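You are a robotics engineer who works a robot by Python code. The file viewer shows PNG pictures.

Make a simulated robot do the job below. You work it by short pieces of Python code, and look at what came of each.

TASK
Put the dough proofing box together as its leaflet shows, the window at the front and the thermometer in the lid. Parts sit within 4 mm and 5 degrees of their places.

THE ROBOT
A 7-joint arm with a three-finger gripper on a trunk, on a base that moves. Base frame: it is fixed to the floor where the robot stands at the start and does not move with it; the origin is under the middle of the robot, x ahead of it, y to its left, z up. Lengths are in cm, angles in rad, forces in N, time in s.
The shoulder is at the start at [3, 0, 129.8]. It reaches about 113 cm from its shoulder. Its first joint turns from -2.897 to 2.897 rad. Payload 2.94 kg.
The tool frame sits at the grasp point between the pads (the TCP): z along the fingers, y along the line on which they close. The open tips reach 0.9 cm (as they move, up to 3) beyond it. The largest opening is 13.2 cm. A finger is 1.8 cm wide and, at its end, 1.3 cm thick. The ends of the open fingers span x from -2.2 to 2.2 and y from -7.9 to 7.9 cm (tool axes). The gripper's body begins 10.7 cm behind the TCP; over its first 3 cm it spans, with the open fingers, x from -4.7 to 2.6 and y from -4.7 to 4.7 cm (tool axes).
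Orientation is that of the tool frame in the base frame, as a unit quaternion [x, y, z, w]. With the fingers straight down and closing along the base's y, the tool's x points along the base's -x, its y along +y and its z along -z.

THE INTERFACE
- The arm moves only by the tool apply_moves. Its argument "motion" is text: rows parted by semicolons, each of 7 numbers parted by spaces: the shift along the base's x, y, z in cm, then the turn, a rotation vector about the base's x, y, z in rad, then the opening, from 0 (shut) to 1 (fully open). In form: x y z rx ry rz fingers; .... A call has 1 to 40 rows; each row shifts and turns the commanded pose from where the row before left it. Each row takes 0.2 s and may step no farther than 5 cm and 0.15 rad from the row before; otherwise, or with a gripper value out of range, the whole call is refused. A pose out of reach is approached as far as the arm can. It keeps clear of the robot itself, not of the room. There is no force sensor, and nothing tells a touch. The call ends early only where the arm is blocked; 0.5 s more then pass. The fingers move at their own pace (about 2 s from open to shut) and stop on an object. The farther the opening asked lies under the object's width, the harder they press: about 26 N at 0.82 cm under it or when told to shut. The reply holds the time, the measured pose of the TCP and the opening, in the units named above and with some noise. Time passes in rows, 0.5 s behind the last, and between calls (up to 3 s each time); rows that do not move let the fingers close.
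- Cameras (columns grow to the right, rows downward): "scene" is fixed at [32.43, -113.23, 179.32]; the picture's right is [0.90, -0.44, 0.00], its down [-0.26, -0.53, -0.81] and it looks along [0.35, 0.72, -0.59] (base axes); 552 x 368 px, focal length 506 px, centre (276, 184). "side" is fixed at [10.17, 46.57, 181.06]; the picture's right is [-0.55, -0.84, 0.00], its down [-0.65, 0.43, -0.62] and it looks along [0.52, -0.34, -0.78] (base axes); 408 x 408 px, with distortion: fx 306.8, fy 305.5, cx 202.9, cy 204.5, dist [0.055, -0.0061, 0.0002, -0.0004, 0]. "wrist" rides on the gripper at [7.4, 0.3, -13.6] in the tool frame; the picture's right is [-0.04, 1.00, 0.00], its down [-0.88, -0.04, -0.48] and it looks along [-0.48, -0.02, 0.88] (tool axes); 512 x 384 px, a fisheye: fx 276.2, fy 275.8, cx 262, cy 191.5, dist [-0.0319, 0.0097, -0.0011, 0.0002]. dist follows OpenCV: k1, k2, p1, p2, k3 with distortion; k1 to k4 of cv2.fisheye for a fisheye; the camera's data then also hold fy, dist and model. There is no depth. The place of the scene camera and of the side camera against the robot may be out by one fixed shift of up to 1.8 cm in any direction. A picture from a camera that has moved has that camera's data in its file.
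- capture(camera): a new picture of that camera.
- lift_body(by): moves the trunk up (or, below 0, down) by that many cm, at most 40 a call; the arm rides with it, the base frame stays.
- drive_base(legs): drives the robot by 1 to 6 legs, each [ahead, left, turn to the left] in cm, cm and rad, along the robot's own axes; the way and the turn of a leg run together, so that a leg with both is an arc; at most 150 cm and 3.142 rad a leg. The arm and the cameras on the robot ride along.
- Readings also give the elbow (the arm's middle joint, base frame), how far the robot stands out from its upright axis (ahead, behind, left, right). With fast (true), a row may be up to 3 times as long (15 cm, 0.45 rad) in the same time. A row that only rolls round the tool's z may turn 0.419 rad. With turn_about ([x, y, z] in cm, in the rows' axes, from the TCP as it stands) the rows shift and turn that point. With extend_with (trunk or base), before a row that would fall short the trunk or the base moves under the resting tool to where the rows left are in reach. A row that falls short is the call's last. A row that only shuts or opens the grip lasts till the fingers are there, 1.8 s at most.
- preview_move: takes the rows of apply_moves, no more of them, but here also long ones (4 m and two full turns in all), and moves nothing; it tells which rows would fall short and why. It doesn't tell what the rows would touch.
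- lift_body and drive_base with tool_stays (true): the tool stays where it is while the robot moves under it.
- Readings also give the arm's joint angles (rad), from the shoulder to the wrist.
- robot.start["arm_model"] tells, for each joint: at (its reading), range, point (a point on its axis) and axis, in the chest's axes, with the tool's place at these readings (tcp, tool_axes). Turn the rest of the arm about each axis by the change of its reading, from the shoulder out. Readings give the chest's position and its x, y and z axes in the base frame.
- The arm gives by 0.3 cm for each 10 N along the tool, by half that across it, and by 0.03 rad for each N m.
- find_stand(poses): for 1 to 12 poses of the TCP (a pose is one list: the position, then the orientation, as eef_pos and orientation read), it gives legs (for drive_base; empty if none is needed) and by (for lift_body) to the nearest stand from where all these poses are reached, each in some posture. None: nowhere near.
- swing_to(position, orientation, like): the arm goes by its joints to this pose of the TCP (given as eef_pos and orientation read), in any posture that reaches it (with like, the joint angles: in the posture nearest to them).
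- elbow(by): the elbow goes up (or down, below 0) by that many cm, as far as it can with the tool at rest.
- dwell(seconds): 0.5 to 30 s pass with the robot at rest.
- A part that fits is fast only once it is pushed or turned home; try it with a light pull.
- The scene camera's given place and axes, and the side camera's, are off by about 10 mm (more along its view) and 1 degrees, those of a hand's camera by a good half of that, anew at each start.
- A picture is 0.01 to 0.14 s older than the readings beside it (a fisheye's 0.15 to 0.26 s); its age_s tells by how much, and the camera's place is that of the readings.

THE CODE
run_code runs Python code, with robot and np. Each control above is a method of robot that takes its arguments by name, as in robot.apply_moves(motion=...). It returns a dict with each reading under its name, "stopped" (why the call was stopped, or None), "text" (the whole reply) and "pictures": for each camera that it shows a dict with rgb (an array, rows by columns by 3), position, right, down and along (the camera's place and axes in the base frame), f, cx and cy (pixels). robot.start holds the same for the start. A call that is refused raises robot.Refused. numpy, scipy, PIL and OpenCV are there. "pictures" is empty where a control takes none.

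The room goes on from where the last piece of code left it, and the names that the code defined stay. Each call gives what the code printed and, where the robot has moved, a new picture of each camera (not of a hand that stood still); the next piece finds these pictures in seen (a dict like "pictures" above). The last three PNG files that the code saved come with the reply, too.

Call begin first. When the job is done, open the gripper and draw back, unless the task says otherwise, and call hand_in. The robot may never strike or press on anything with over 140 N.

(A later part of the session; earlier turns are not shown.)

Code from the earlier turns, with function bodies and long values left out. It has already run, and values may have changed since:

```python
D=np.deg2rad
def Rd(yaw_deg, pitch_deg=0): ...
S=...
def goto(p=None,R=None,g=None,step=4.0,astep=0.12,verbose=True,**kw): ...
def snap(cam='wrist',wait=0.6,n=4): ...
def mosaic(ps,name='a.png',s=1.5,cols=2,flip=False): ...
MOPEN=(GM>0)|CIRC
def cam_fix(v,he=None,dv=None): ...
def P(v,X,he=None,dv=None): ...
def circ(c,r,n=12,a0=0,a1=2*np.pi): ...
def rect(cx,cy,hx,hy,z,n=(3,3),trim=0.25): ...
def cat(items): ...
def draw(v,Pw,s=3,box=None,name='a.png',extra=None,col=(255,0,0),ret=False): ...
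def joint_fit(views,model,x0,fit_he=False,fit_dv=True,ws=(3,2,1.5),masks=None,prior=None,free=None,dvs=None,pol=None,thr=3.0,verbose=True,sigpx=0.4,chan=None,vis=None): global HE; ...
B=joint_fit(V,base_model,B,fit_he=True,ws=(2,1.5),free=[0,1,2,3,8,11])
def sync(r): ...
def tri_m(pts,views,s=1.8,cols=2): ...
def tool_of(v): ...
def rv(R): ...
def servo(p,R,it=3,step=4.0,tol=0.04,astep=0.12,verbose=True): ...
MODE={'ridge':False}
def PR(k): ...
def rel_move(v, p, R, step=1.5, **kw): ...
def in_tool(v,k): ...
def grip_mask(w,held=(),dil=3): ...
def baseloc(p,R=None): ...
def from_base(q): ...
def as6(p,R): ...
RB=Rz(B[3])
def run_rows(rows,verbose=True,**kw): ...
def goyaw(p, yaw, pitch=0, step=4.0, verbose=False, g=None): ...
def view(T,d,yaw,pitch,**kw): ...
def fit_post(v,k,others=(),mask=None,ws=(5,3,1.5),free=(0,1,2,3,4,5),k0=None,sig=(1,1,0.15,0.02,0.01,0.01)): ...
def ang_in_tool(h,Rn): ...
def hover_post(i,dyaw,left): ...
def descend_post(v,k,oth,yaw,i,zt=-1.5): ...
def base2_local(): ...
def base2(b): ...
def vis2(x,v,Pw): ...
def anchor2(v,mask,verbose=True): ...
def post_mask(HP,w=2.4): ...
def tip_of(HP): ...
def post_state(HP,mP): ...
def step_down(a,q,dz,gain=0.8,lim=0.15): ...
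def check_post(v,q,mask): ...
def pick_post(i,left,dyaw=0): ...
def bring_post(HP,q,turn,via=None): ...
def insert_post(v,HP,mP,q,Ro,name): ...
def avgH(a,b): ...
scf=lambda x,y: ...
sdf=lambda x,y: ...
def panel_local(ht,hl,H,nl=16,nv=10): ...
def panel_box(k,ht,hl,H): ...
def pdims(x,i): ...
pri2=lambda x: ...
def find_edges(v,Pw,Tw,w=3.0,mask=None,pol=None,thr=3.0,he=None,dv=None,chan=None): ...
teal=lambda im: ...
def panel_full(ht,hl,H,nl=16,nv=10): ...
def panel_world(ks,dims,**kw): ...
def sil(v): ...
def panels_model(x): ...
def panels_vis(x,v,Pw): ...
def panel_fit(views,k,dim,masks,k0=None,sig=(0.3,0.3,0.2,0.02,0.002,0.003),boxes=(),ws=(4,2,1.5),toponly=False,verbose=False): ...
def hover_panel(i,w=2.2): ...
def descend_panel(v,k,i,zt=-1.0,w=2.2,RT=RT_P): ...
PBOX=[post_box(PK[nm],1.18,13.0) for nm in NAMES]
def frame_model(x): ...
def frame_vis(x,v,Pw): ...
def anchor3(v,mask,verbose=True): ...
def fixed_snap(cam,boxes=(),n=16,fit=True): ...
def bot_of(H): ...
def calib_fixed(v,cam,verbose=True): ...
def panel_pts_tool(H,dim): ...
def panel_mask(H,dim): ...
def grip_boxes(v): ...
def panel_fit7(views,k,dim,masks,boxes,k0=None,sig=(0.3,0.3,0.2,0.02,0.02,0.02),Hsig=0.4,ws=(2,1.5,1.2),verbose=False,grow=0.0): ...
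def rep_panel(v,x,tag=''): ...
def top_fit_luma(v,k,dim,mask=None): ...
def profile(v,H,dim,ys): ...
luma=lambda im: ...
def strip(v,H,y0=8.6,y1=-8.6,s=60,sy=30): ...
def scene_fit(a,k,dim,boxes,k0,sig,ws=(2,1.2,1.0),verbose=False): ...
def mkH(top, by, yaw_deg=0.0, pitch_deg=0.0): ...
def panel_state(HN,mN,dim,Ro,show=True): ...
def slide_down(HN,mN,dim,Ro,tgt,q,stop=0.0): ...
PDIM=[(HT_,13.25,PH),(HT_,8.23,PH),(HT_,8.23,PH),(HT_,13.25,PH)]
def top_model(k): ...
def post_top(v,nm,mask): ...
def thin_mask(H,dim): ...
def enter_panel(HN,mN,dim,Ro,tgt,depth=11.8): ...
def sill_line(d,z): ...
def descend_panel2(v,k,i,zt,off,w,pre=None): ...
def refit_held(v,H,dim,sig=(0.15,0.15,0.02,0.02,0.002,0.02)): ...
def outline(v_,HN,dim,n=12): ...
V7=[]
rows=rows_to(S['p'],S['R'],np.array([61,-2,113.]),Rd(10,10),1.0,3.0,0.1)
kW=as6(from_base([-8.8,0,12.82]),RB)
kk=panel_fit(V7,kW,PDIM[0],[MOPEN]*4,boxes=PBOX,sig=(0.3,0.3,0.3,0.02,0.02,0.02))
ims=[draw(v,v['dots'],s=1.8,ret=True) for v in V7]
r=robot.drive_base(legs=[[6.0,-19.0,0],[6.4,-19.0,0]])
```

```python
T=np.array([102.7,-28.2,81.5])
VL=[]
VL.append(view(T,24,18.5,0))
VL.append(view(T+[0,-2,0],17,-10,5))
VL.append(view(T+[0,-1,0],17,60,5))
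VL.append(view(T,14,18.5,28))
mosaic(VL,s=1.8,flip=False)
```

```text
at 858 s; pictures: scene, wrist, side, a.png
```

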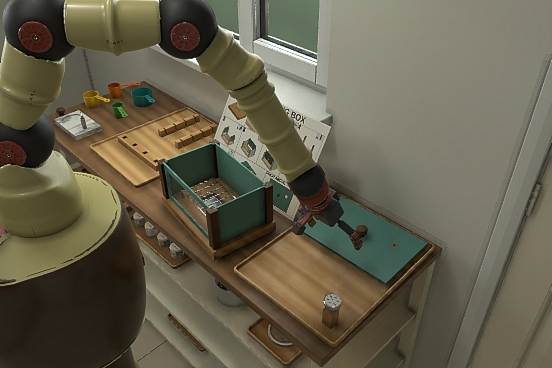

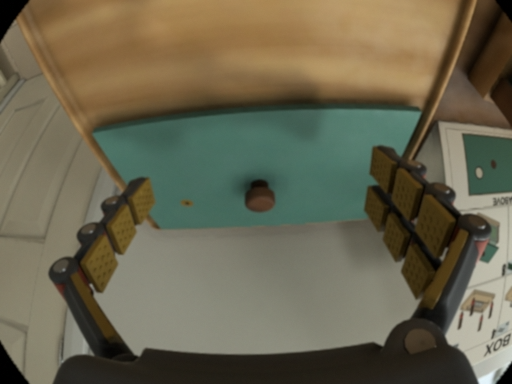

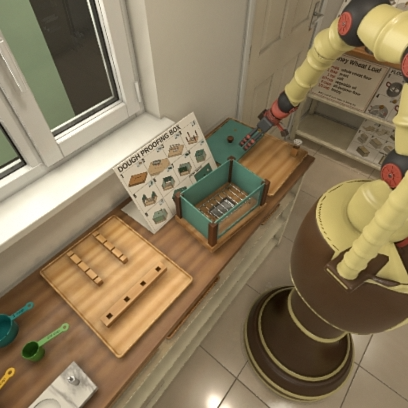

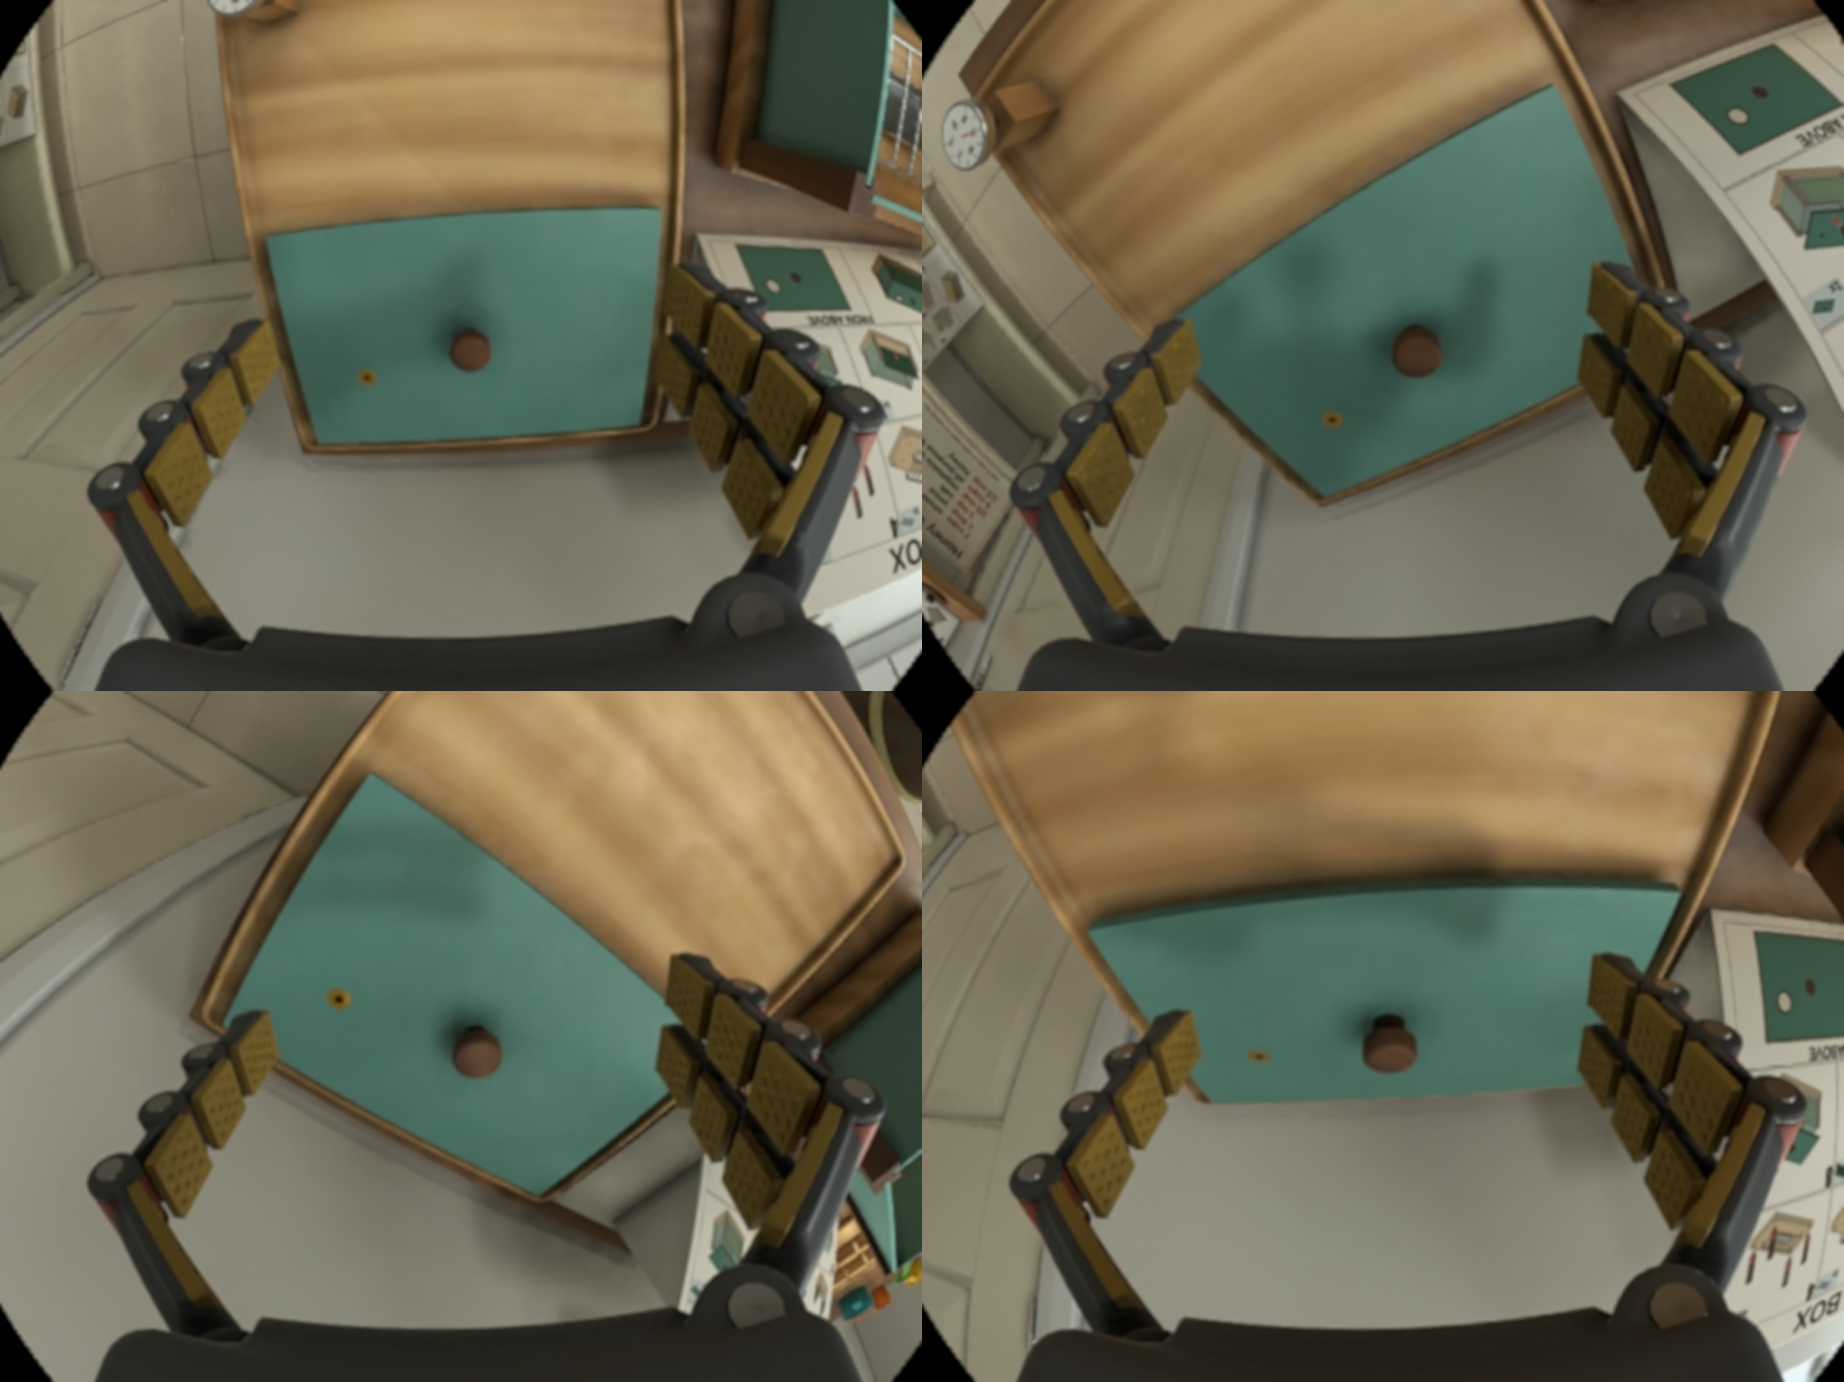

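```python
print('hole',tri_m([(367,377),(1332,419),(339,998),(1258,1056)],VL))
print('FR',tri_m([(268,238),(370,773),(1091,929)],VL)); print('FL',tri_m([(660,209),(1554,85),(1680,889)],VL))
print('BR',tri_m([(317,443),(1321,498),(1210,1102)],VL)); print('BL',tri_m([(645,424),(542,1196)],VL))
print('knob top',tri_m([(471,354),(1417,356),(477,1057),(1391,1056)],VL))
ims=[]
for v in VL:
    u=P(v,np.array([[102.7,-28.2,82.3]]))[0].astype(int)
    ims.append(draw(v,None,s=10,box=(u[0]-30,u[1]-30,u[0]+30,u[1]+30),ret=True))
mosaic(ims,s=1)
```

```text
hole (array([108.506, -35.76 ,  81.104]), [0.02, 0.08, 0.03, 0.06])
FR (array([ 98.223, -45.834,  80.811]), [0.02, 0.13, 0.13])
FL (array([ 88.162, -17.102,  80.851]), [0.04, 0.05, 0.02])
BR (array([117.553, -39.555,  80.905]), [0.07, 0.24, 0.18])
BL (array([107.386,  -9.656,  80.698]), [0.02, 0.02])
knob top (array([102.708, -28.197,  83.445]), [0.03, 0.07, 0.05, 0.05])
at 858 s; pictures: a.png
```

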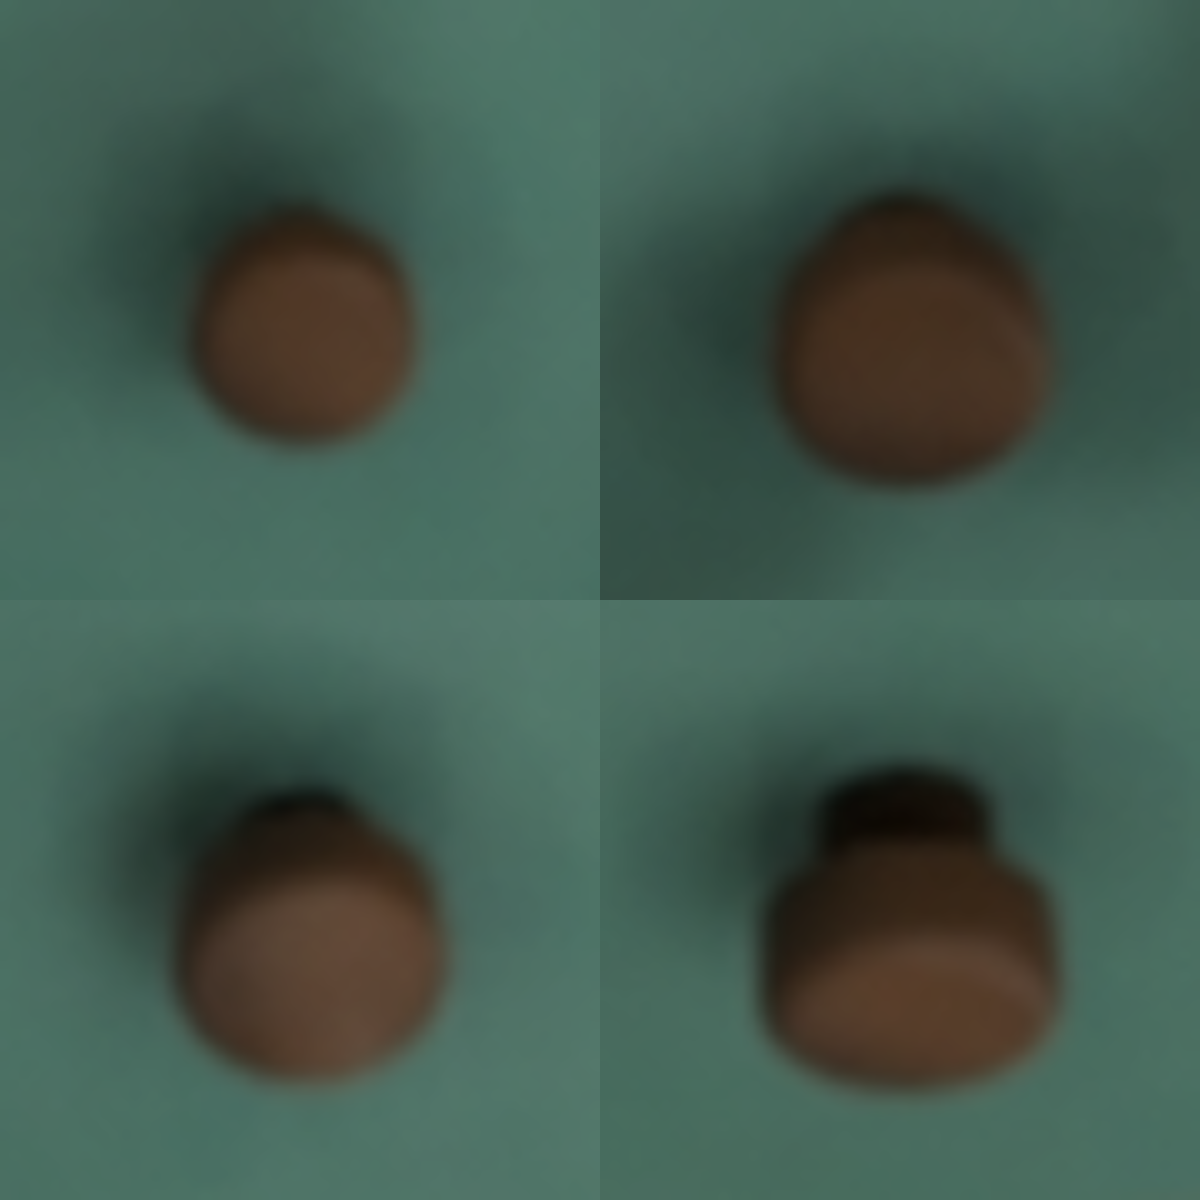

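```python
def lid_edges(k,hx,hy,th,n=(16,24)):
    top=cat(rect(0,0,hx,hy,0,n=n,trim=0.06)); bot=cat(rect(0,0,hx,hy,-th,n=n,trim=0.06))
    Pl=np.vstack([top[0],bot[0]]); Tl=np.vstack([top[1],bot[1]])
    Nl=np.c_[Tl[:,1],-Tl[:,0],0*Tl[:,0]]  # outward
    istop=np.r_[np.ones(len(top[0]),bool),np.zeros(len(bot[0]),bool)]
    R=PR(k); MODE['lid']=(Nl@R.T,istop,R[:,2]); MODE['ins']=-(Nl@R.T)
    return Pl@R.T+k[:3],Tl@R.T
def lid_vis(x,v,Pw):
    N,istop,up_=MODE['lid']; o=cam_fix(v)[0]; d=o-Pw; facing=(N*d).sum(1)>0
    return np.where(istop,~facing,facing)   # silhouette only
lm=lambda x:lid_edges(x[:6],x[6],x[7],x[8])
x=np.r_[102.8,-28.15,80.95,D(19.2),0,0,10.2,15.2,0.6]
for v in VL: v['dv']=np.zeros(6)
x=joint_fit(VL,lm,x,ws=(4,3,2,1.5),vis=lid_vis,pol='ins',chan=teal,thr=1.5,masks=[MOPEN]*4,prior=lambda x:np.r_[x[4]/0.002,x[5]/0.002,(x[8]-0.6)/0.3])
print(np.rad2deg(x[3:6]),[v['dv'][:3].round(2) for v in VL])
Pw,_=lm(x); mosaic([draw(v,Pw[lid_vis(x,v,Pw)],s=1.8,ret=True) for v in VL],s=1)
XL=x.copy()
```

```text
fit [102.758 -28.209  81.076   0.334   0.      0.001  10.179  15.287   0.589] 
 sd [0.075 0.048 0.107 0.001 0.002 0.001 0.043 0.054 0.074] 
 n,rms [(80, 0.1), (65, 0.13), (66, 0.11), (61, 0.18)]
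[19.12   0.015  0.032] [array([ 0.01,  0.01, -0.01]), array([-0.03, -0.  , -0.02]), array([ 0.01, -0.03,  0.01]), array([0.  , 0.02, 0.03])]
at 858 s; pictures: a.png
```

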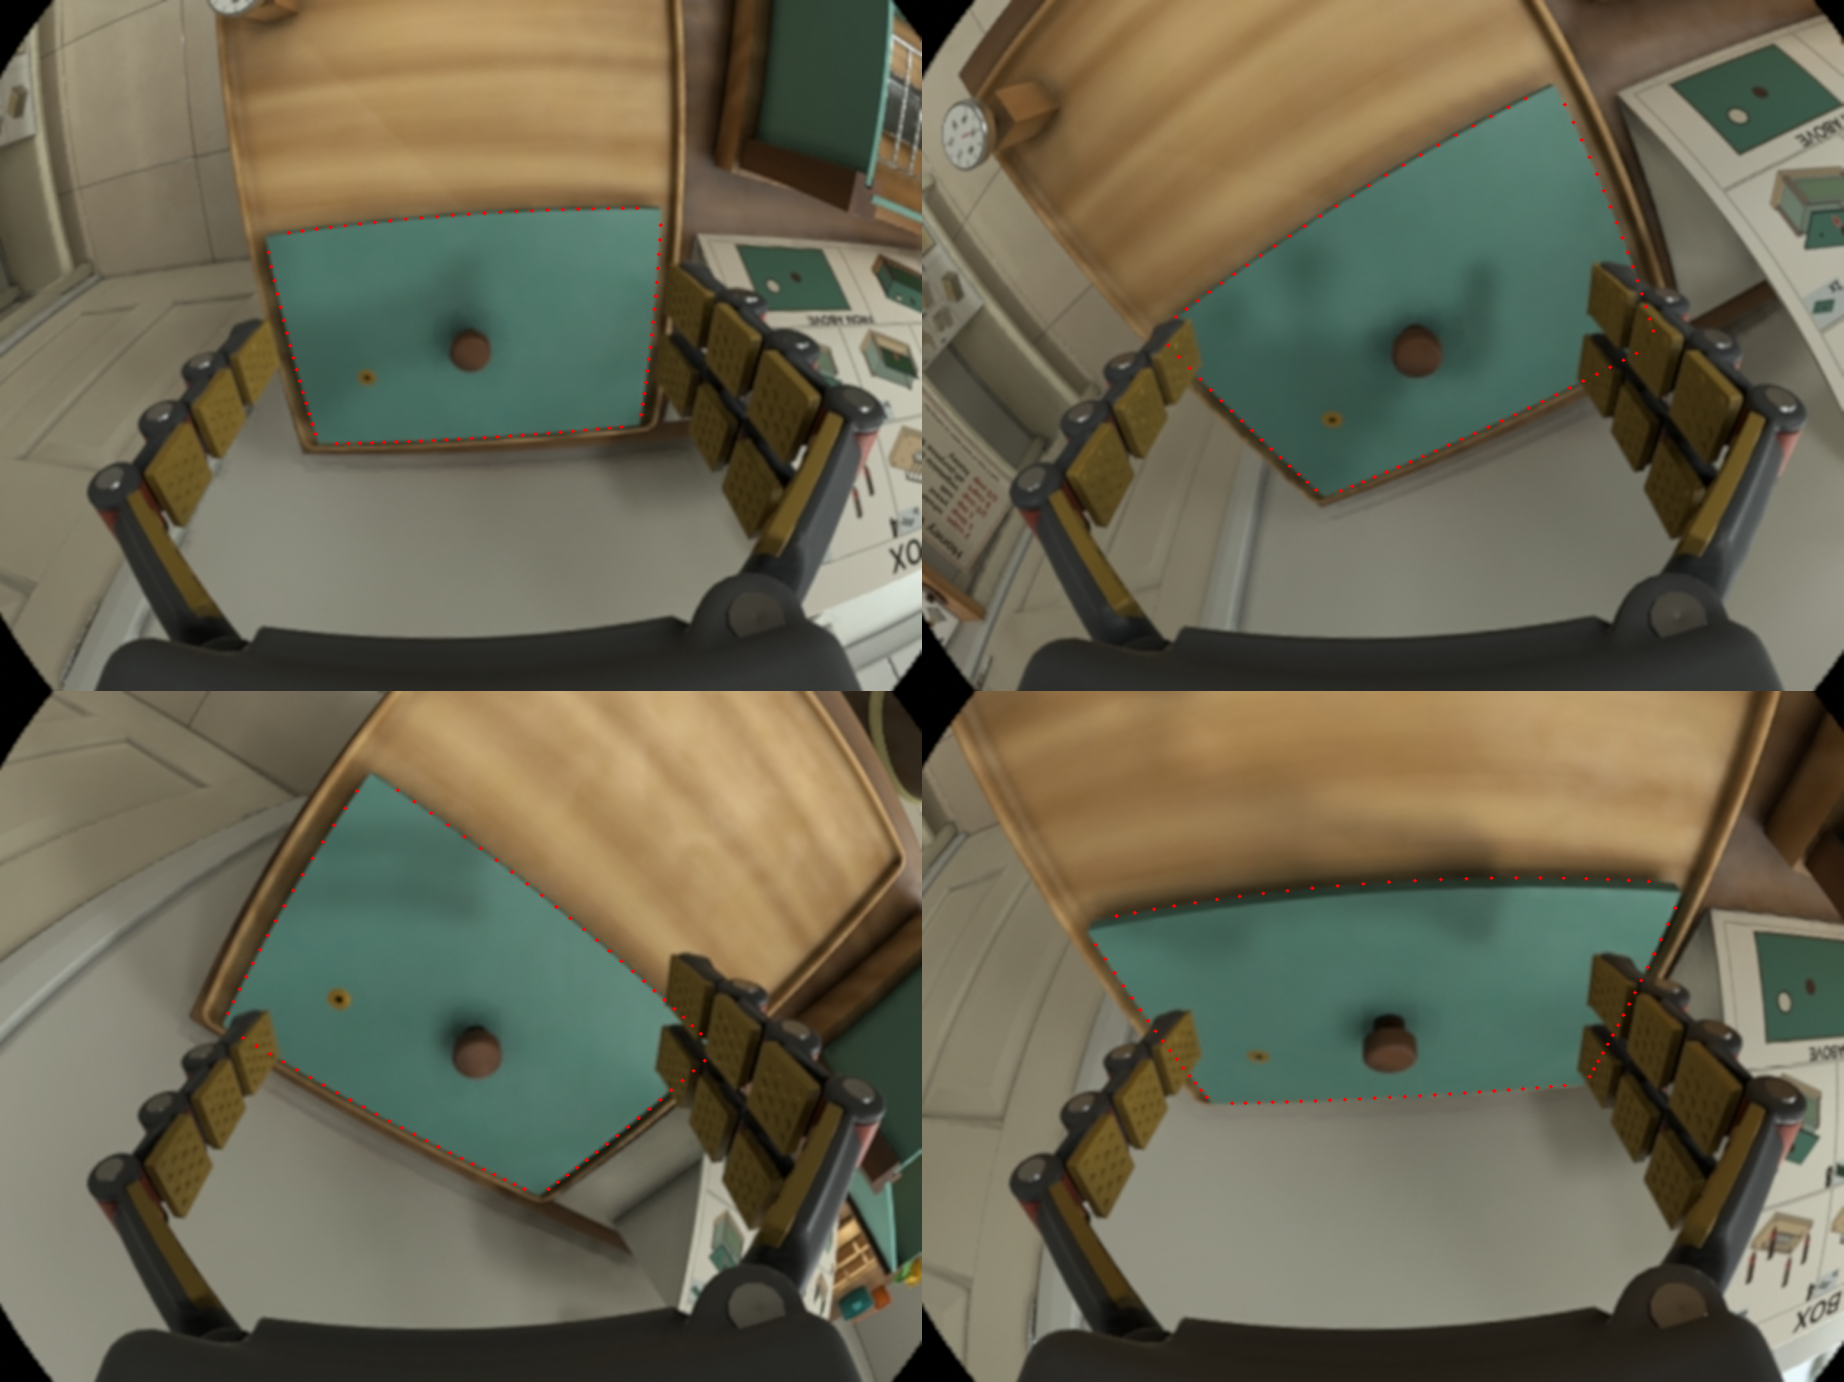

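```python
def cyl_edges(c,r,h,R=np.eye(3),n=28):
    top=circ([0,0,0],r,n); bot=circ([0,0,-h],r,n)
    Pl=np.vstack([top[0],bot[0]]); Tl=np.vstack([top[1],bot[1]]); Nl=np.c_[Tl[:,1],-Tl[:,0],0*Tl[:,0]]
    MODE['lid']=(Nl@R.T,np.r_[np.ones(n,bool),np.zeros(n,bool)],R[:,2]); MODE['ins']=(Nl@R.T)
    return Pl@R.T+np.array(c),Tl@R.T
km=lambda x:cyl_edges(x[:3],x[3],x[4])
def kvis(x,v,Pw):
    N,istop,_=MODE['lid']; d=cam_fix(v)[0]-Pw; d[:,2]=0; d/=np.linalg.norm(d,axis=1)[:,None]; c=(N*d).sum(1)
    return np.where(istop,c<0,(c>0)&(c<0.72))
xk=joint_fit(VL,km,[102.75,-28.2,83.5,1.5,1.2],fit_dv=False,ws=(3,2,1.5),vis=kvis,pol='ins',chan=teal,thr=1.0,masks=[MOPEN]*4)
def eye_m(x):
    Pw,Tw=circ(x[:3],x[3],20); MODE['ins']=np.c_[Tw[:,1],-Tw[:,0],0*Tw[:,0]]; return Pw,Tw
xe=joint_fit(VL,eye_m,[108.5,-35.76,81.1,0.7],fit_dv=False,ws=(2,1.5),pol='ins',chan=teal,thr=1.0,masks=[MOPEN]*4)
RL=PR(XL[:6]); print('knob in lid',RL.T@(xk[:3]-XL[:3]),'eye in lid',RL.T@(xe[:3]-XL[:3]))
ims=[]
for v in VL:
    u=P(v,np.array([[102.7,-28.2,82.3]]))[0].astype(int); Pw,_=km(xk)
    ims.append(draw(v,Pw[kvis(xk,v,Pw)],s=8,box=(u[0]-30,u[1]-30,u[0]+30,u[1]+30),ret=True))
for v in VL:
    u=P(v,xe[None,:3])[0].astype(int); Pw,_=eye_m(xe)
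    ims.append(draw(v,Pw,s=16,box=(u[0]-15,u[1]-15,u[0]+15,u[1]+15),ret=True))
mosaic(ims,s=1,cols=4)
```

```text
fit [102.694 -28.245  83.666   1.52    1.098] 
 sd [0.017 0.01  0.031 0.012 0.055] 
 n,rms [(22, 0.3), (22, 0.44), (22, 0.28), (22, 0.55)]
fit [108.493 -35.773  81.186   0.771] 
 sd [0.022 0.01  0.024 0.008] 
 n,rms [(20, 0.13), (20, 0.31), (20, 0.25), (20, 0.29)]
knob in lid [-0.073 -0.011  2.59 ] eye in lid [ 2.94  -9.025  0.115]
at 858 s; pictures: a.png
```

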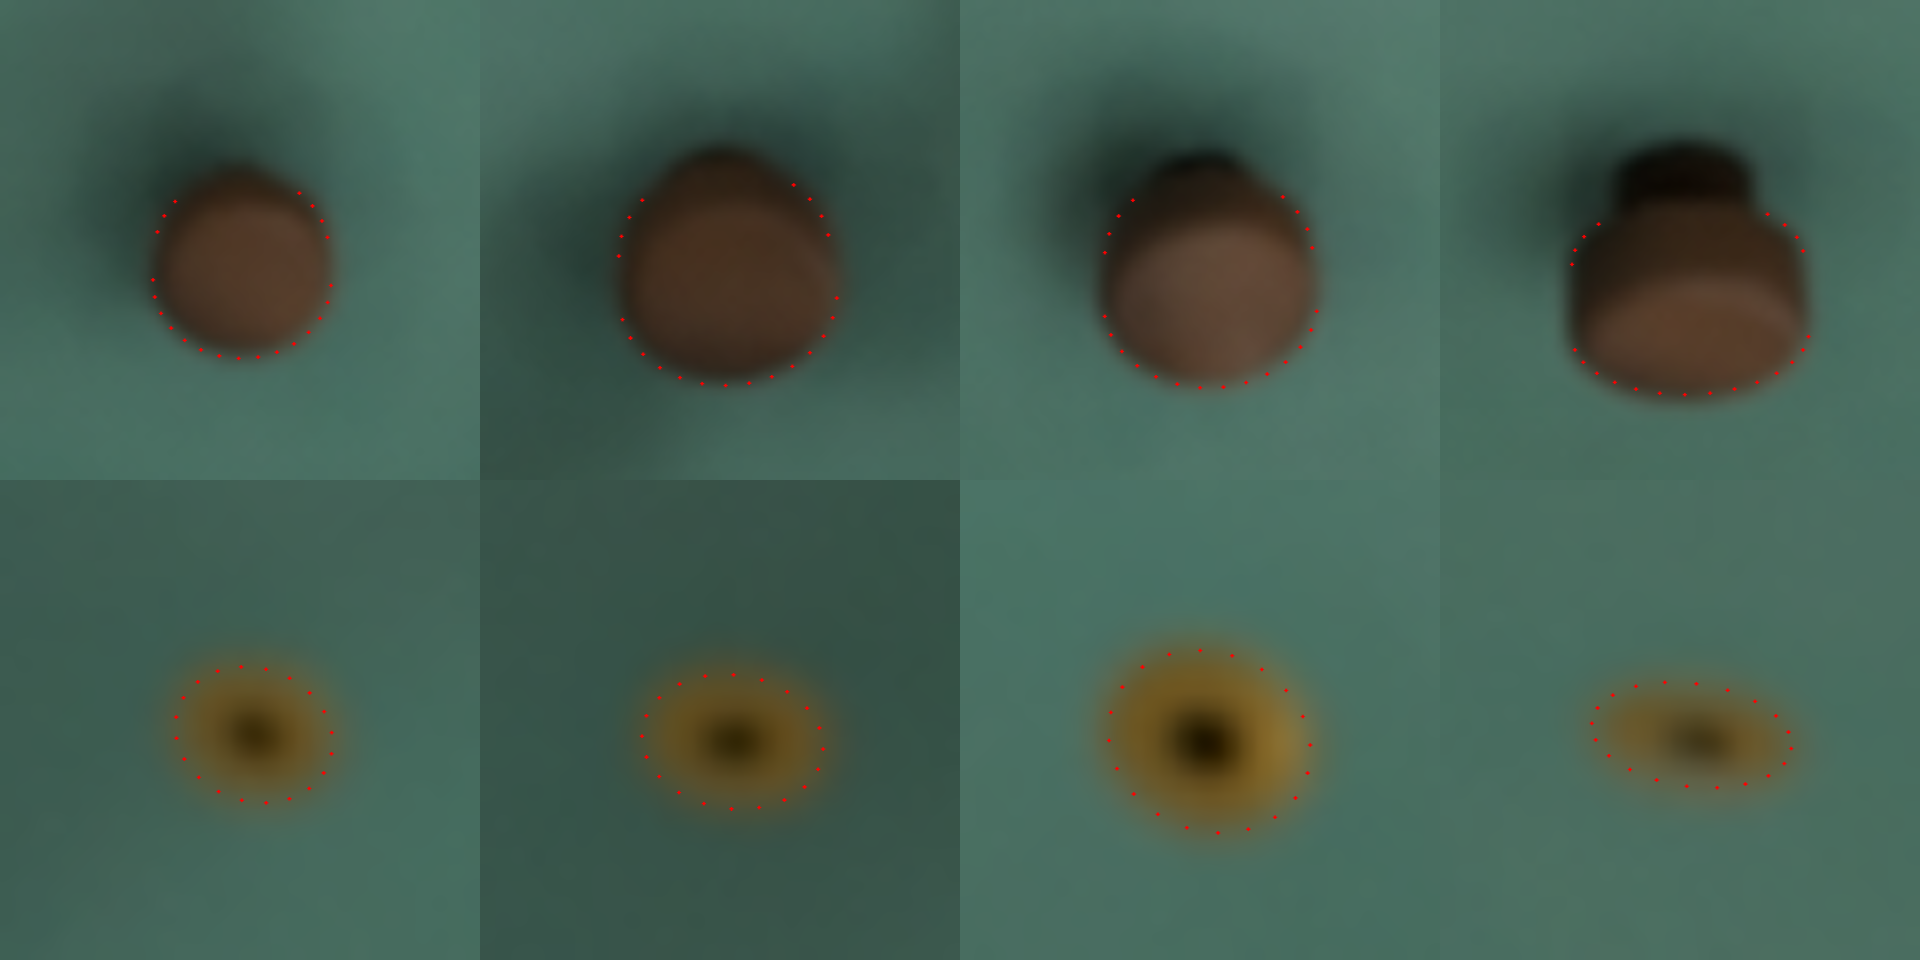

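```python
LH=(10.19,15.25,0.6); KNOB=2.6
goto(S['p']+[-2,0,10]); goyaw([86,-28,108],15,0); 
yB=np.rad2deg(B[3]) if len(B)>3 else 10.06; print(yB)
REF=[]
for z in (108,104,101.5):
    goyaw([B[0],B[1],z],10.06,0); v=snap(); anchor3(v,MOPEN); REF.append(v); print(baseloc(tool_of(v)[0]),v['read']['eef_pos'],v['read']['joint angles'])
mosaic(REF+[REF[0]],s=1.6)
```

```text
t 859.7 pos [ 89.36 -31.45 100.04] err [-0.207  0.18   0.775] rot err deg [ 0.02  0.1  -0.11] open 13.19 q [0.312, 0.302, 0.841, 1.478, 1.211, 0.298, -1.765]
10.06413957512933
anchor dv [ 0.08 -0.02 -0.12] [-0.01  0.01 -0.05] n 194 mad 0.4
[-0.288  0.128 25.826] [69.63, 0.08, 108.23] [-0.419, 0.18, 0.48, 1.908, -0.002, 0.572, 0.251]
anchor dv [0.07 0.02 0.02] [-0.02  0.01 -0.02] n 202 mad 0.37
[-0.164 -0.107 21.695] [69.89, -0.23, 104.15] [-0.415, 0.23, 0.508, 1.894, -0.002, 0.504, 0.248]
anchor dv [ 0.06  0.01 -0.03] [-0.03  0.05 -0.05] n 183 mad 0.47
[-0.086 -0.034 19.283] [69.91, -0.06, 101.82] [-0.417, 0.269, 0.532, 1.878, -0.003, 0.461, 0.25]
at 868 s; pictures: scene, wrist, side, a.png
```

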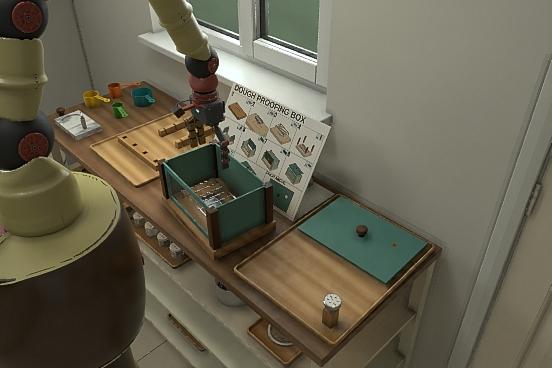

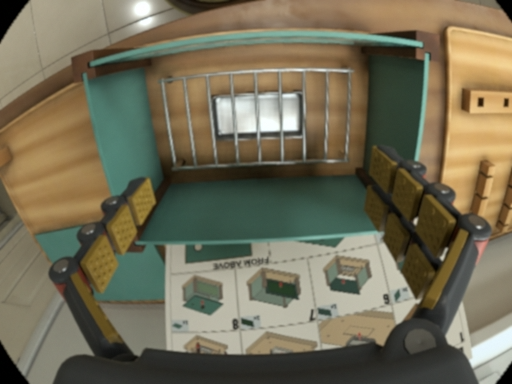

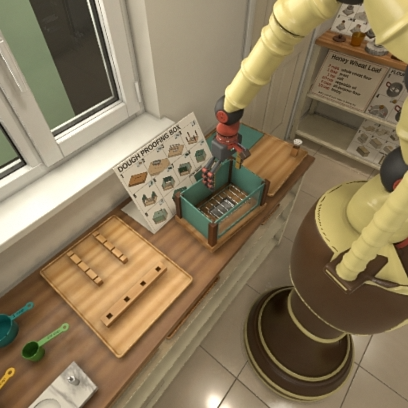

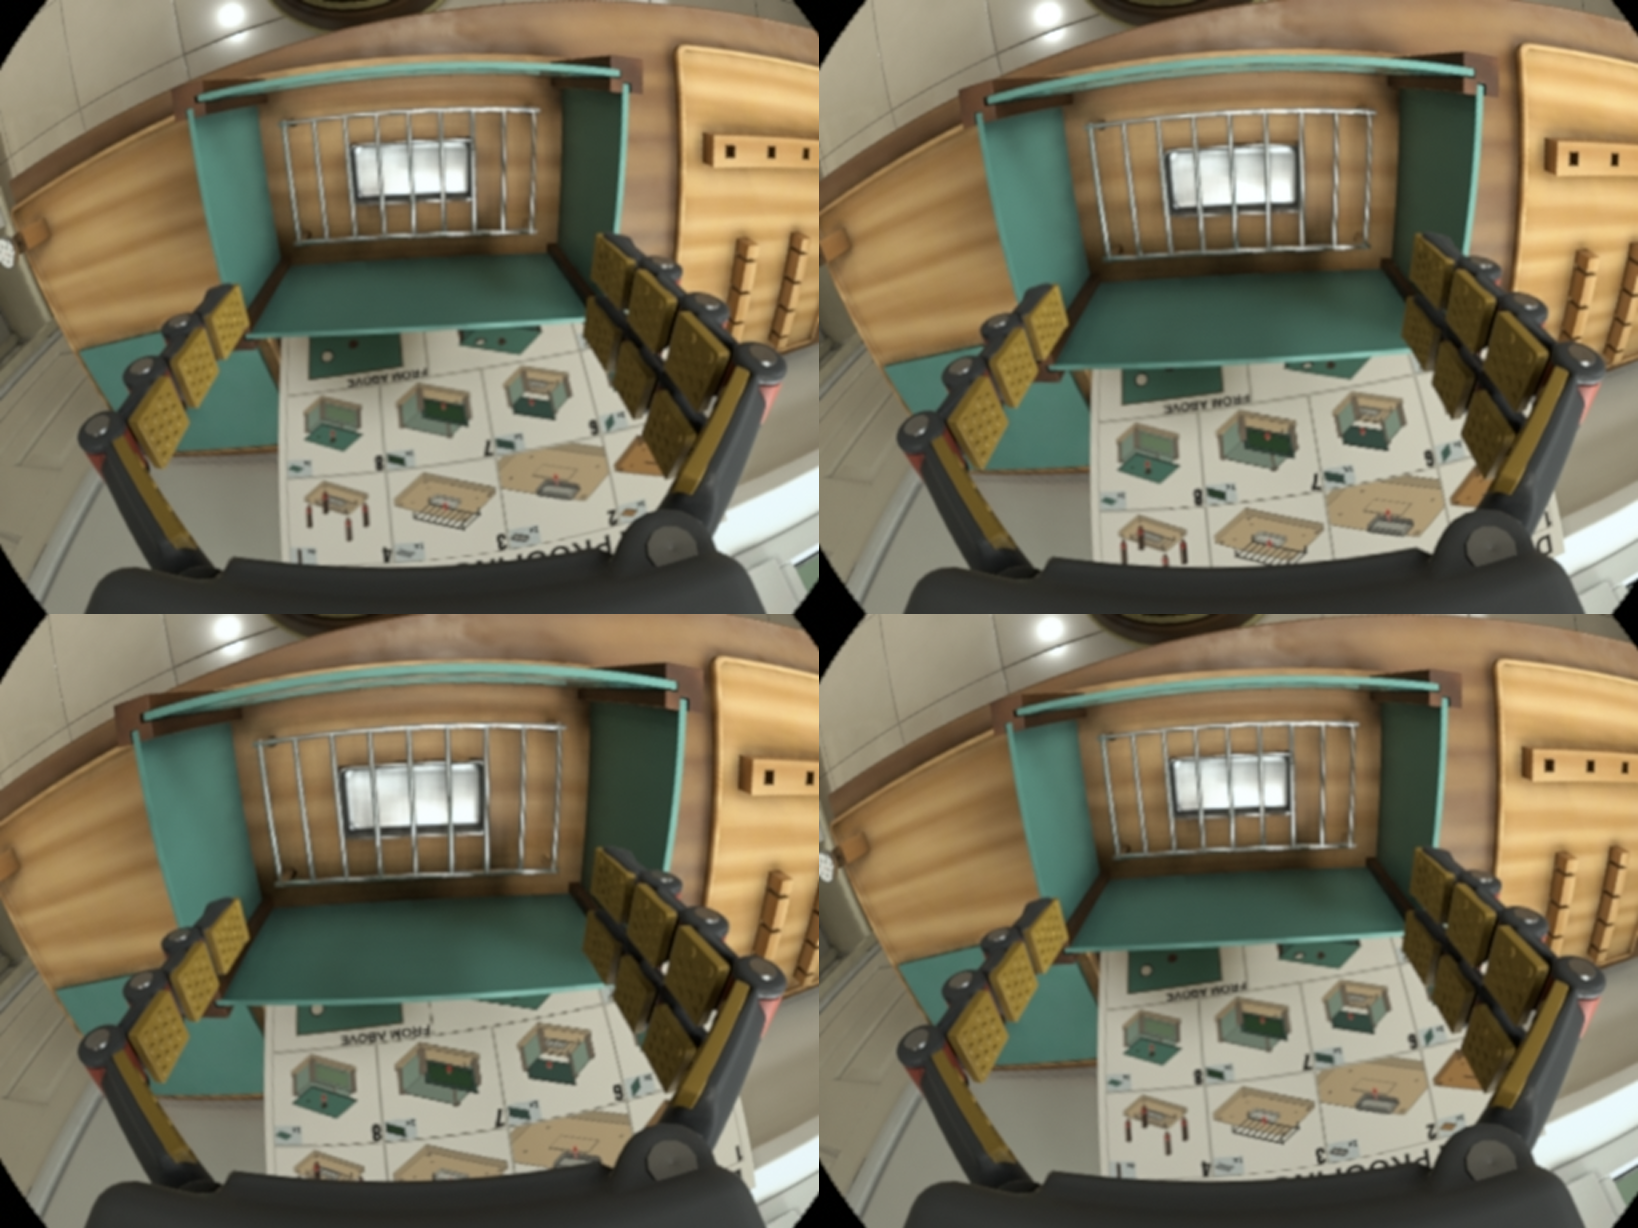

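```python
goto(S['p']+[0,0,8]); goyaw([84,-28,108],19.1,0); goto([97,-30,99],Rd(19.1),g=5.5/13.2)
KC=np.array([102.72,-28.23])
goto([KC[0],KC[1],92.0],Rd(19.12)); servo([KC[0],KC[1],90.0],Rd(19.12),it=2)
v=snap(); m55=grip_mask(5.5)
lid6=lambda k:lid_edges(k,*LH)
kL=joint_fit([v],lid6,XL[:6],fit_dv=False,ws=(3,2,1.5),vis=lid_vis,pol='ins',chan=teal,thr=1.5,masks=[m55],prior=lambda x:np.r_[(x[4:6]-0)/0.002])
h=in_tool(v,kL); print('lid in tool',h[0],np.rad2deg(rv(h[1]@Rd(0))))
Pw,_=lid6(kL); draw(v,np.vstack([Pw[lid_vis(kL,v,Pw)],circ(kL[:3]+[0,0,KNOB],1.5,20)[0]]),s=3)
```

```text
t 869.9 pos [ 69.7   -0.18 109.99] err [-0.452 -0.186  0.49 ] rot err deg [-0.    0.    0.04] open 13.19 q [-0.414, 0.141, 0.459, 1.916, -0.002, 0.621, 0.248]
t 875.3 pos [ 96.68 -29.84  99.31] err [-0.32  0.16  0.31] rot err deg [0.09 0.13 0.13] open 5.54 q [0.152, 0.771, 0.335, 1.229, 0.005, 0.801, -0.487]
t 876.3 pos [102.55 -28.08  92.06] err [-0.17  0.15  0.06] rot err deg [-0.06  0.34  0.11] open 5.54 q [0.117, 1.025, 0.272, 0.99, 0.0, 0.852, -0.449]
servo at [102.839 -28.159  90.255] err [0.119 0.071 0.255] [ 0.36 -0.13  0.03] eef [102.76, -28.05, 90.16] q [0.122, 1.063, 0.271, 0.962, 0.01, 0.84, -0.459]
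fit [102.746 -28.187  81.201   0.333  -0.002  -0.   ] 
 sd [0.01  0.021 0.012 0.001 0.001 0.002] 
 n,rms [(65, 0.1)]
lid in tool [ 0.131 -0.044  9.052] [0.308 0.132 0.09 ]
at 879 s; pictures: scene, wrist, side, a.png
```

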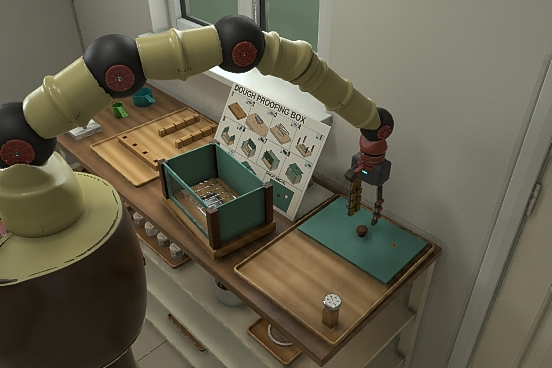

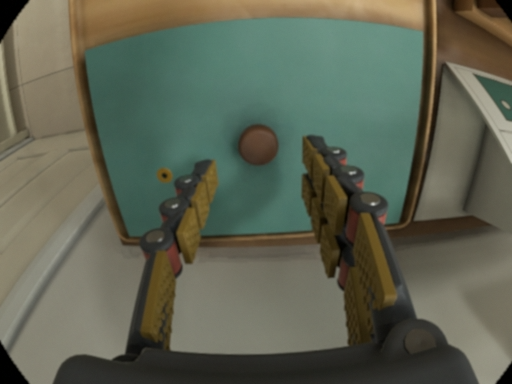

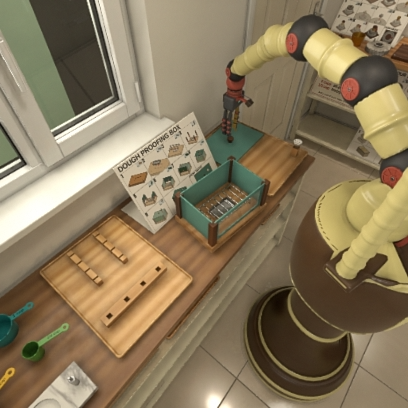

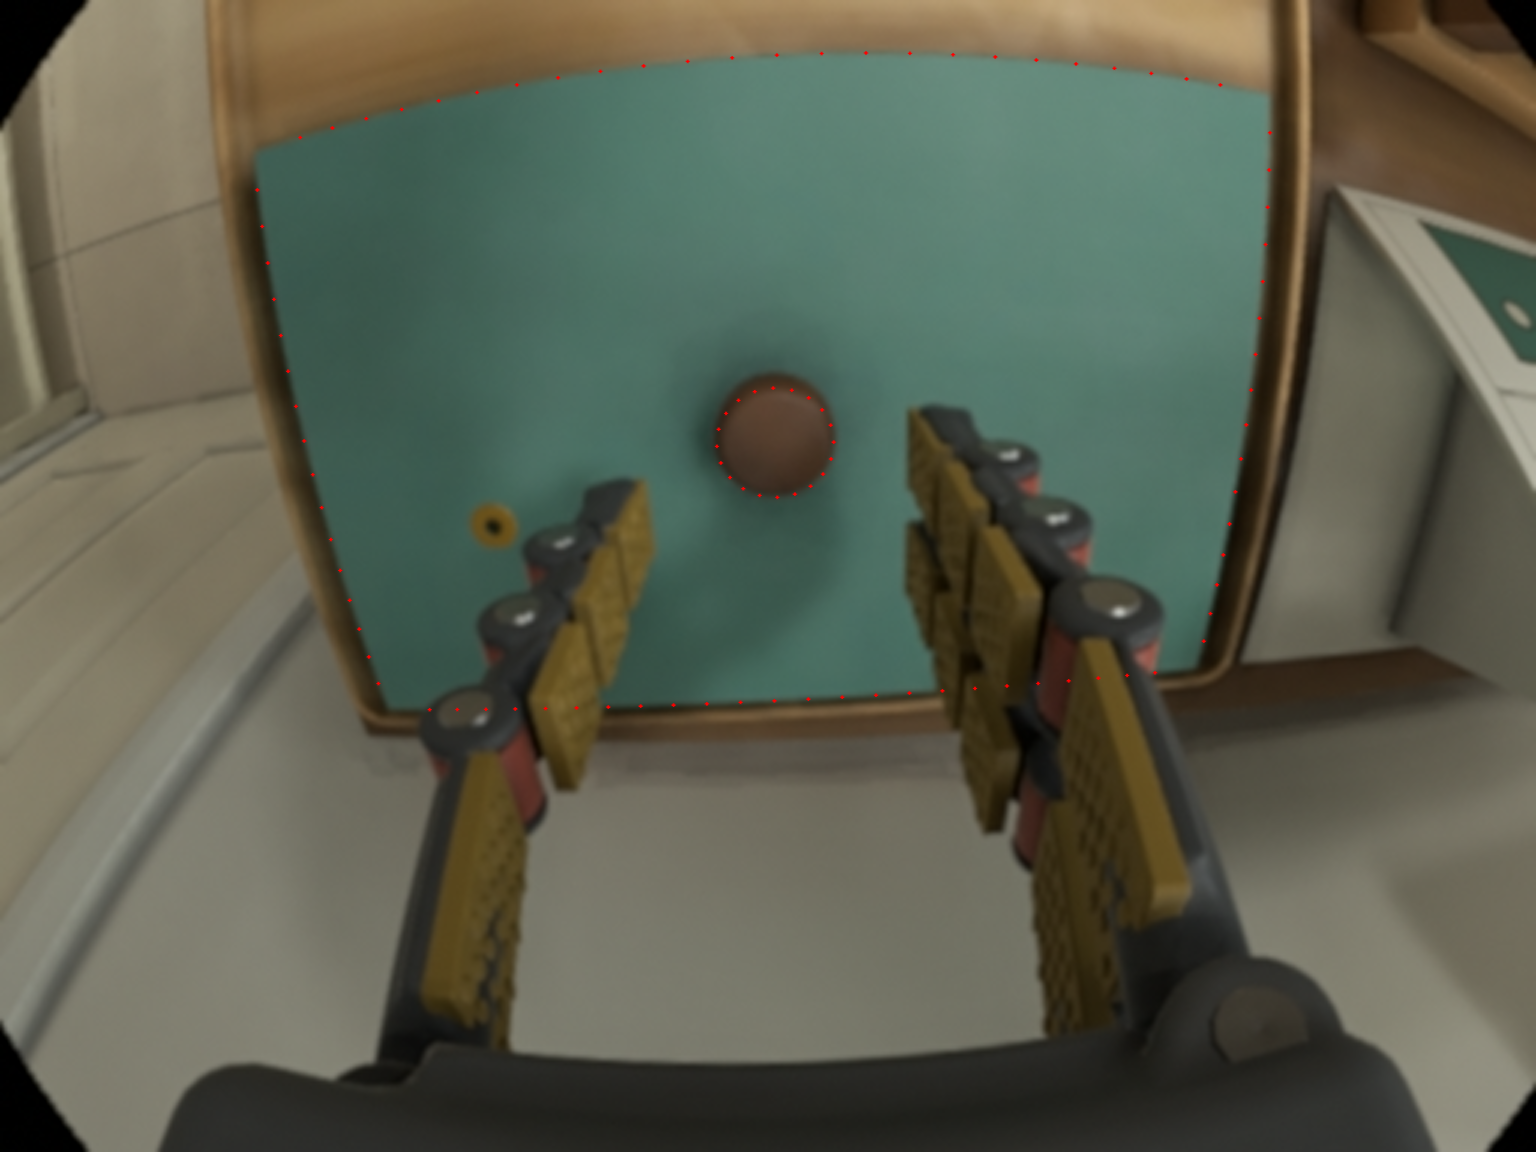

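```python
def lid_fit(v,k0,mask,sig=(0.5,0.5,0.5,0.05,0.002,0.002),ws=(3,2,1.5)):
    return joint_fit([v],lid6,k0,fit_dv=False,ws=ws,vis=lid_vis,pol='ins',chan=teal,thr=1.5,masks=[mask],prior=lambda x:(x-k0)/np.array(sig),verbose=False)
for zt in (6.0,4.0,4.0):
    RL=PR(np.r_[kL[:4],0,0]); rel_move(v,kL[:3]+[0,0,zt],RL@Rd(0),step=1.0,verbose=False)
    v=snap(); kL=lid_fit(v,np.r_[kL[:4],0,0],m55); h=in_tool(v,kL); print('lid in tool',h[0],np.rad2deg(rv(h[1]@Rd(0))),kL[:3],v['read']['eef_pos'])
Pw,_=lid6(kL); draw(v,np.vstack([Pw[lid_vis(kL,v,Pw)],circ(kL[:3]+[0,0,KNOB],1.5,20)[0]]),s=3)
```

```text
lid in tool [0.002 0.083 6.134] [ 0.002 -0.293  0.086] [102.697 -28.198  81.217] [102.74, -28.16, 87.34]
lid in tool [-0.073  0.067  3.981] [-0.31  -0.039  0.098] [102.791 -28.114  81.201] [102.49, -28.23, 85.15]
lid in tool [ 0.074 -0.042  4.017] [ 0.116  0.241 -0.42 ] [102.717 -28.22   81.21 ] [102.61, -28.13, 85.34]
at 884 s; pictures: scene, wrist, side, a.png
```

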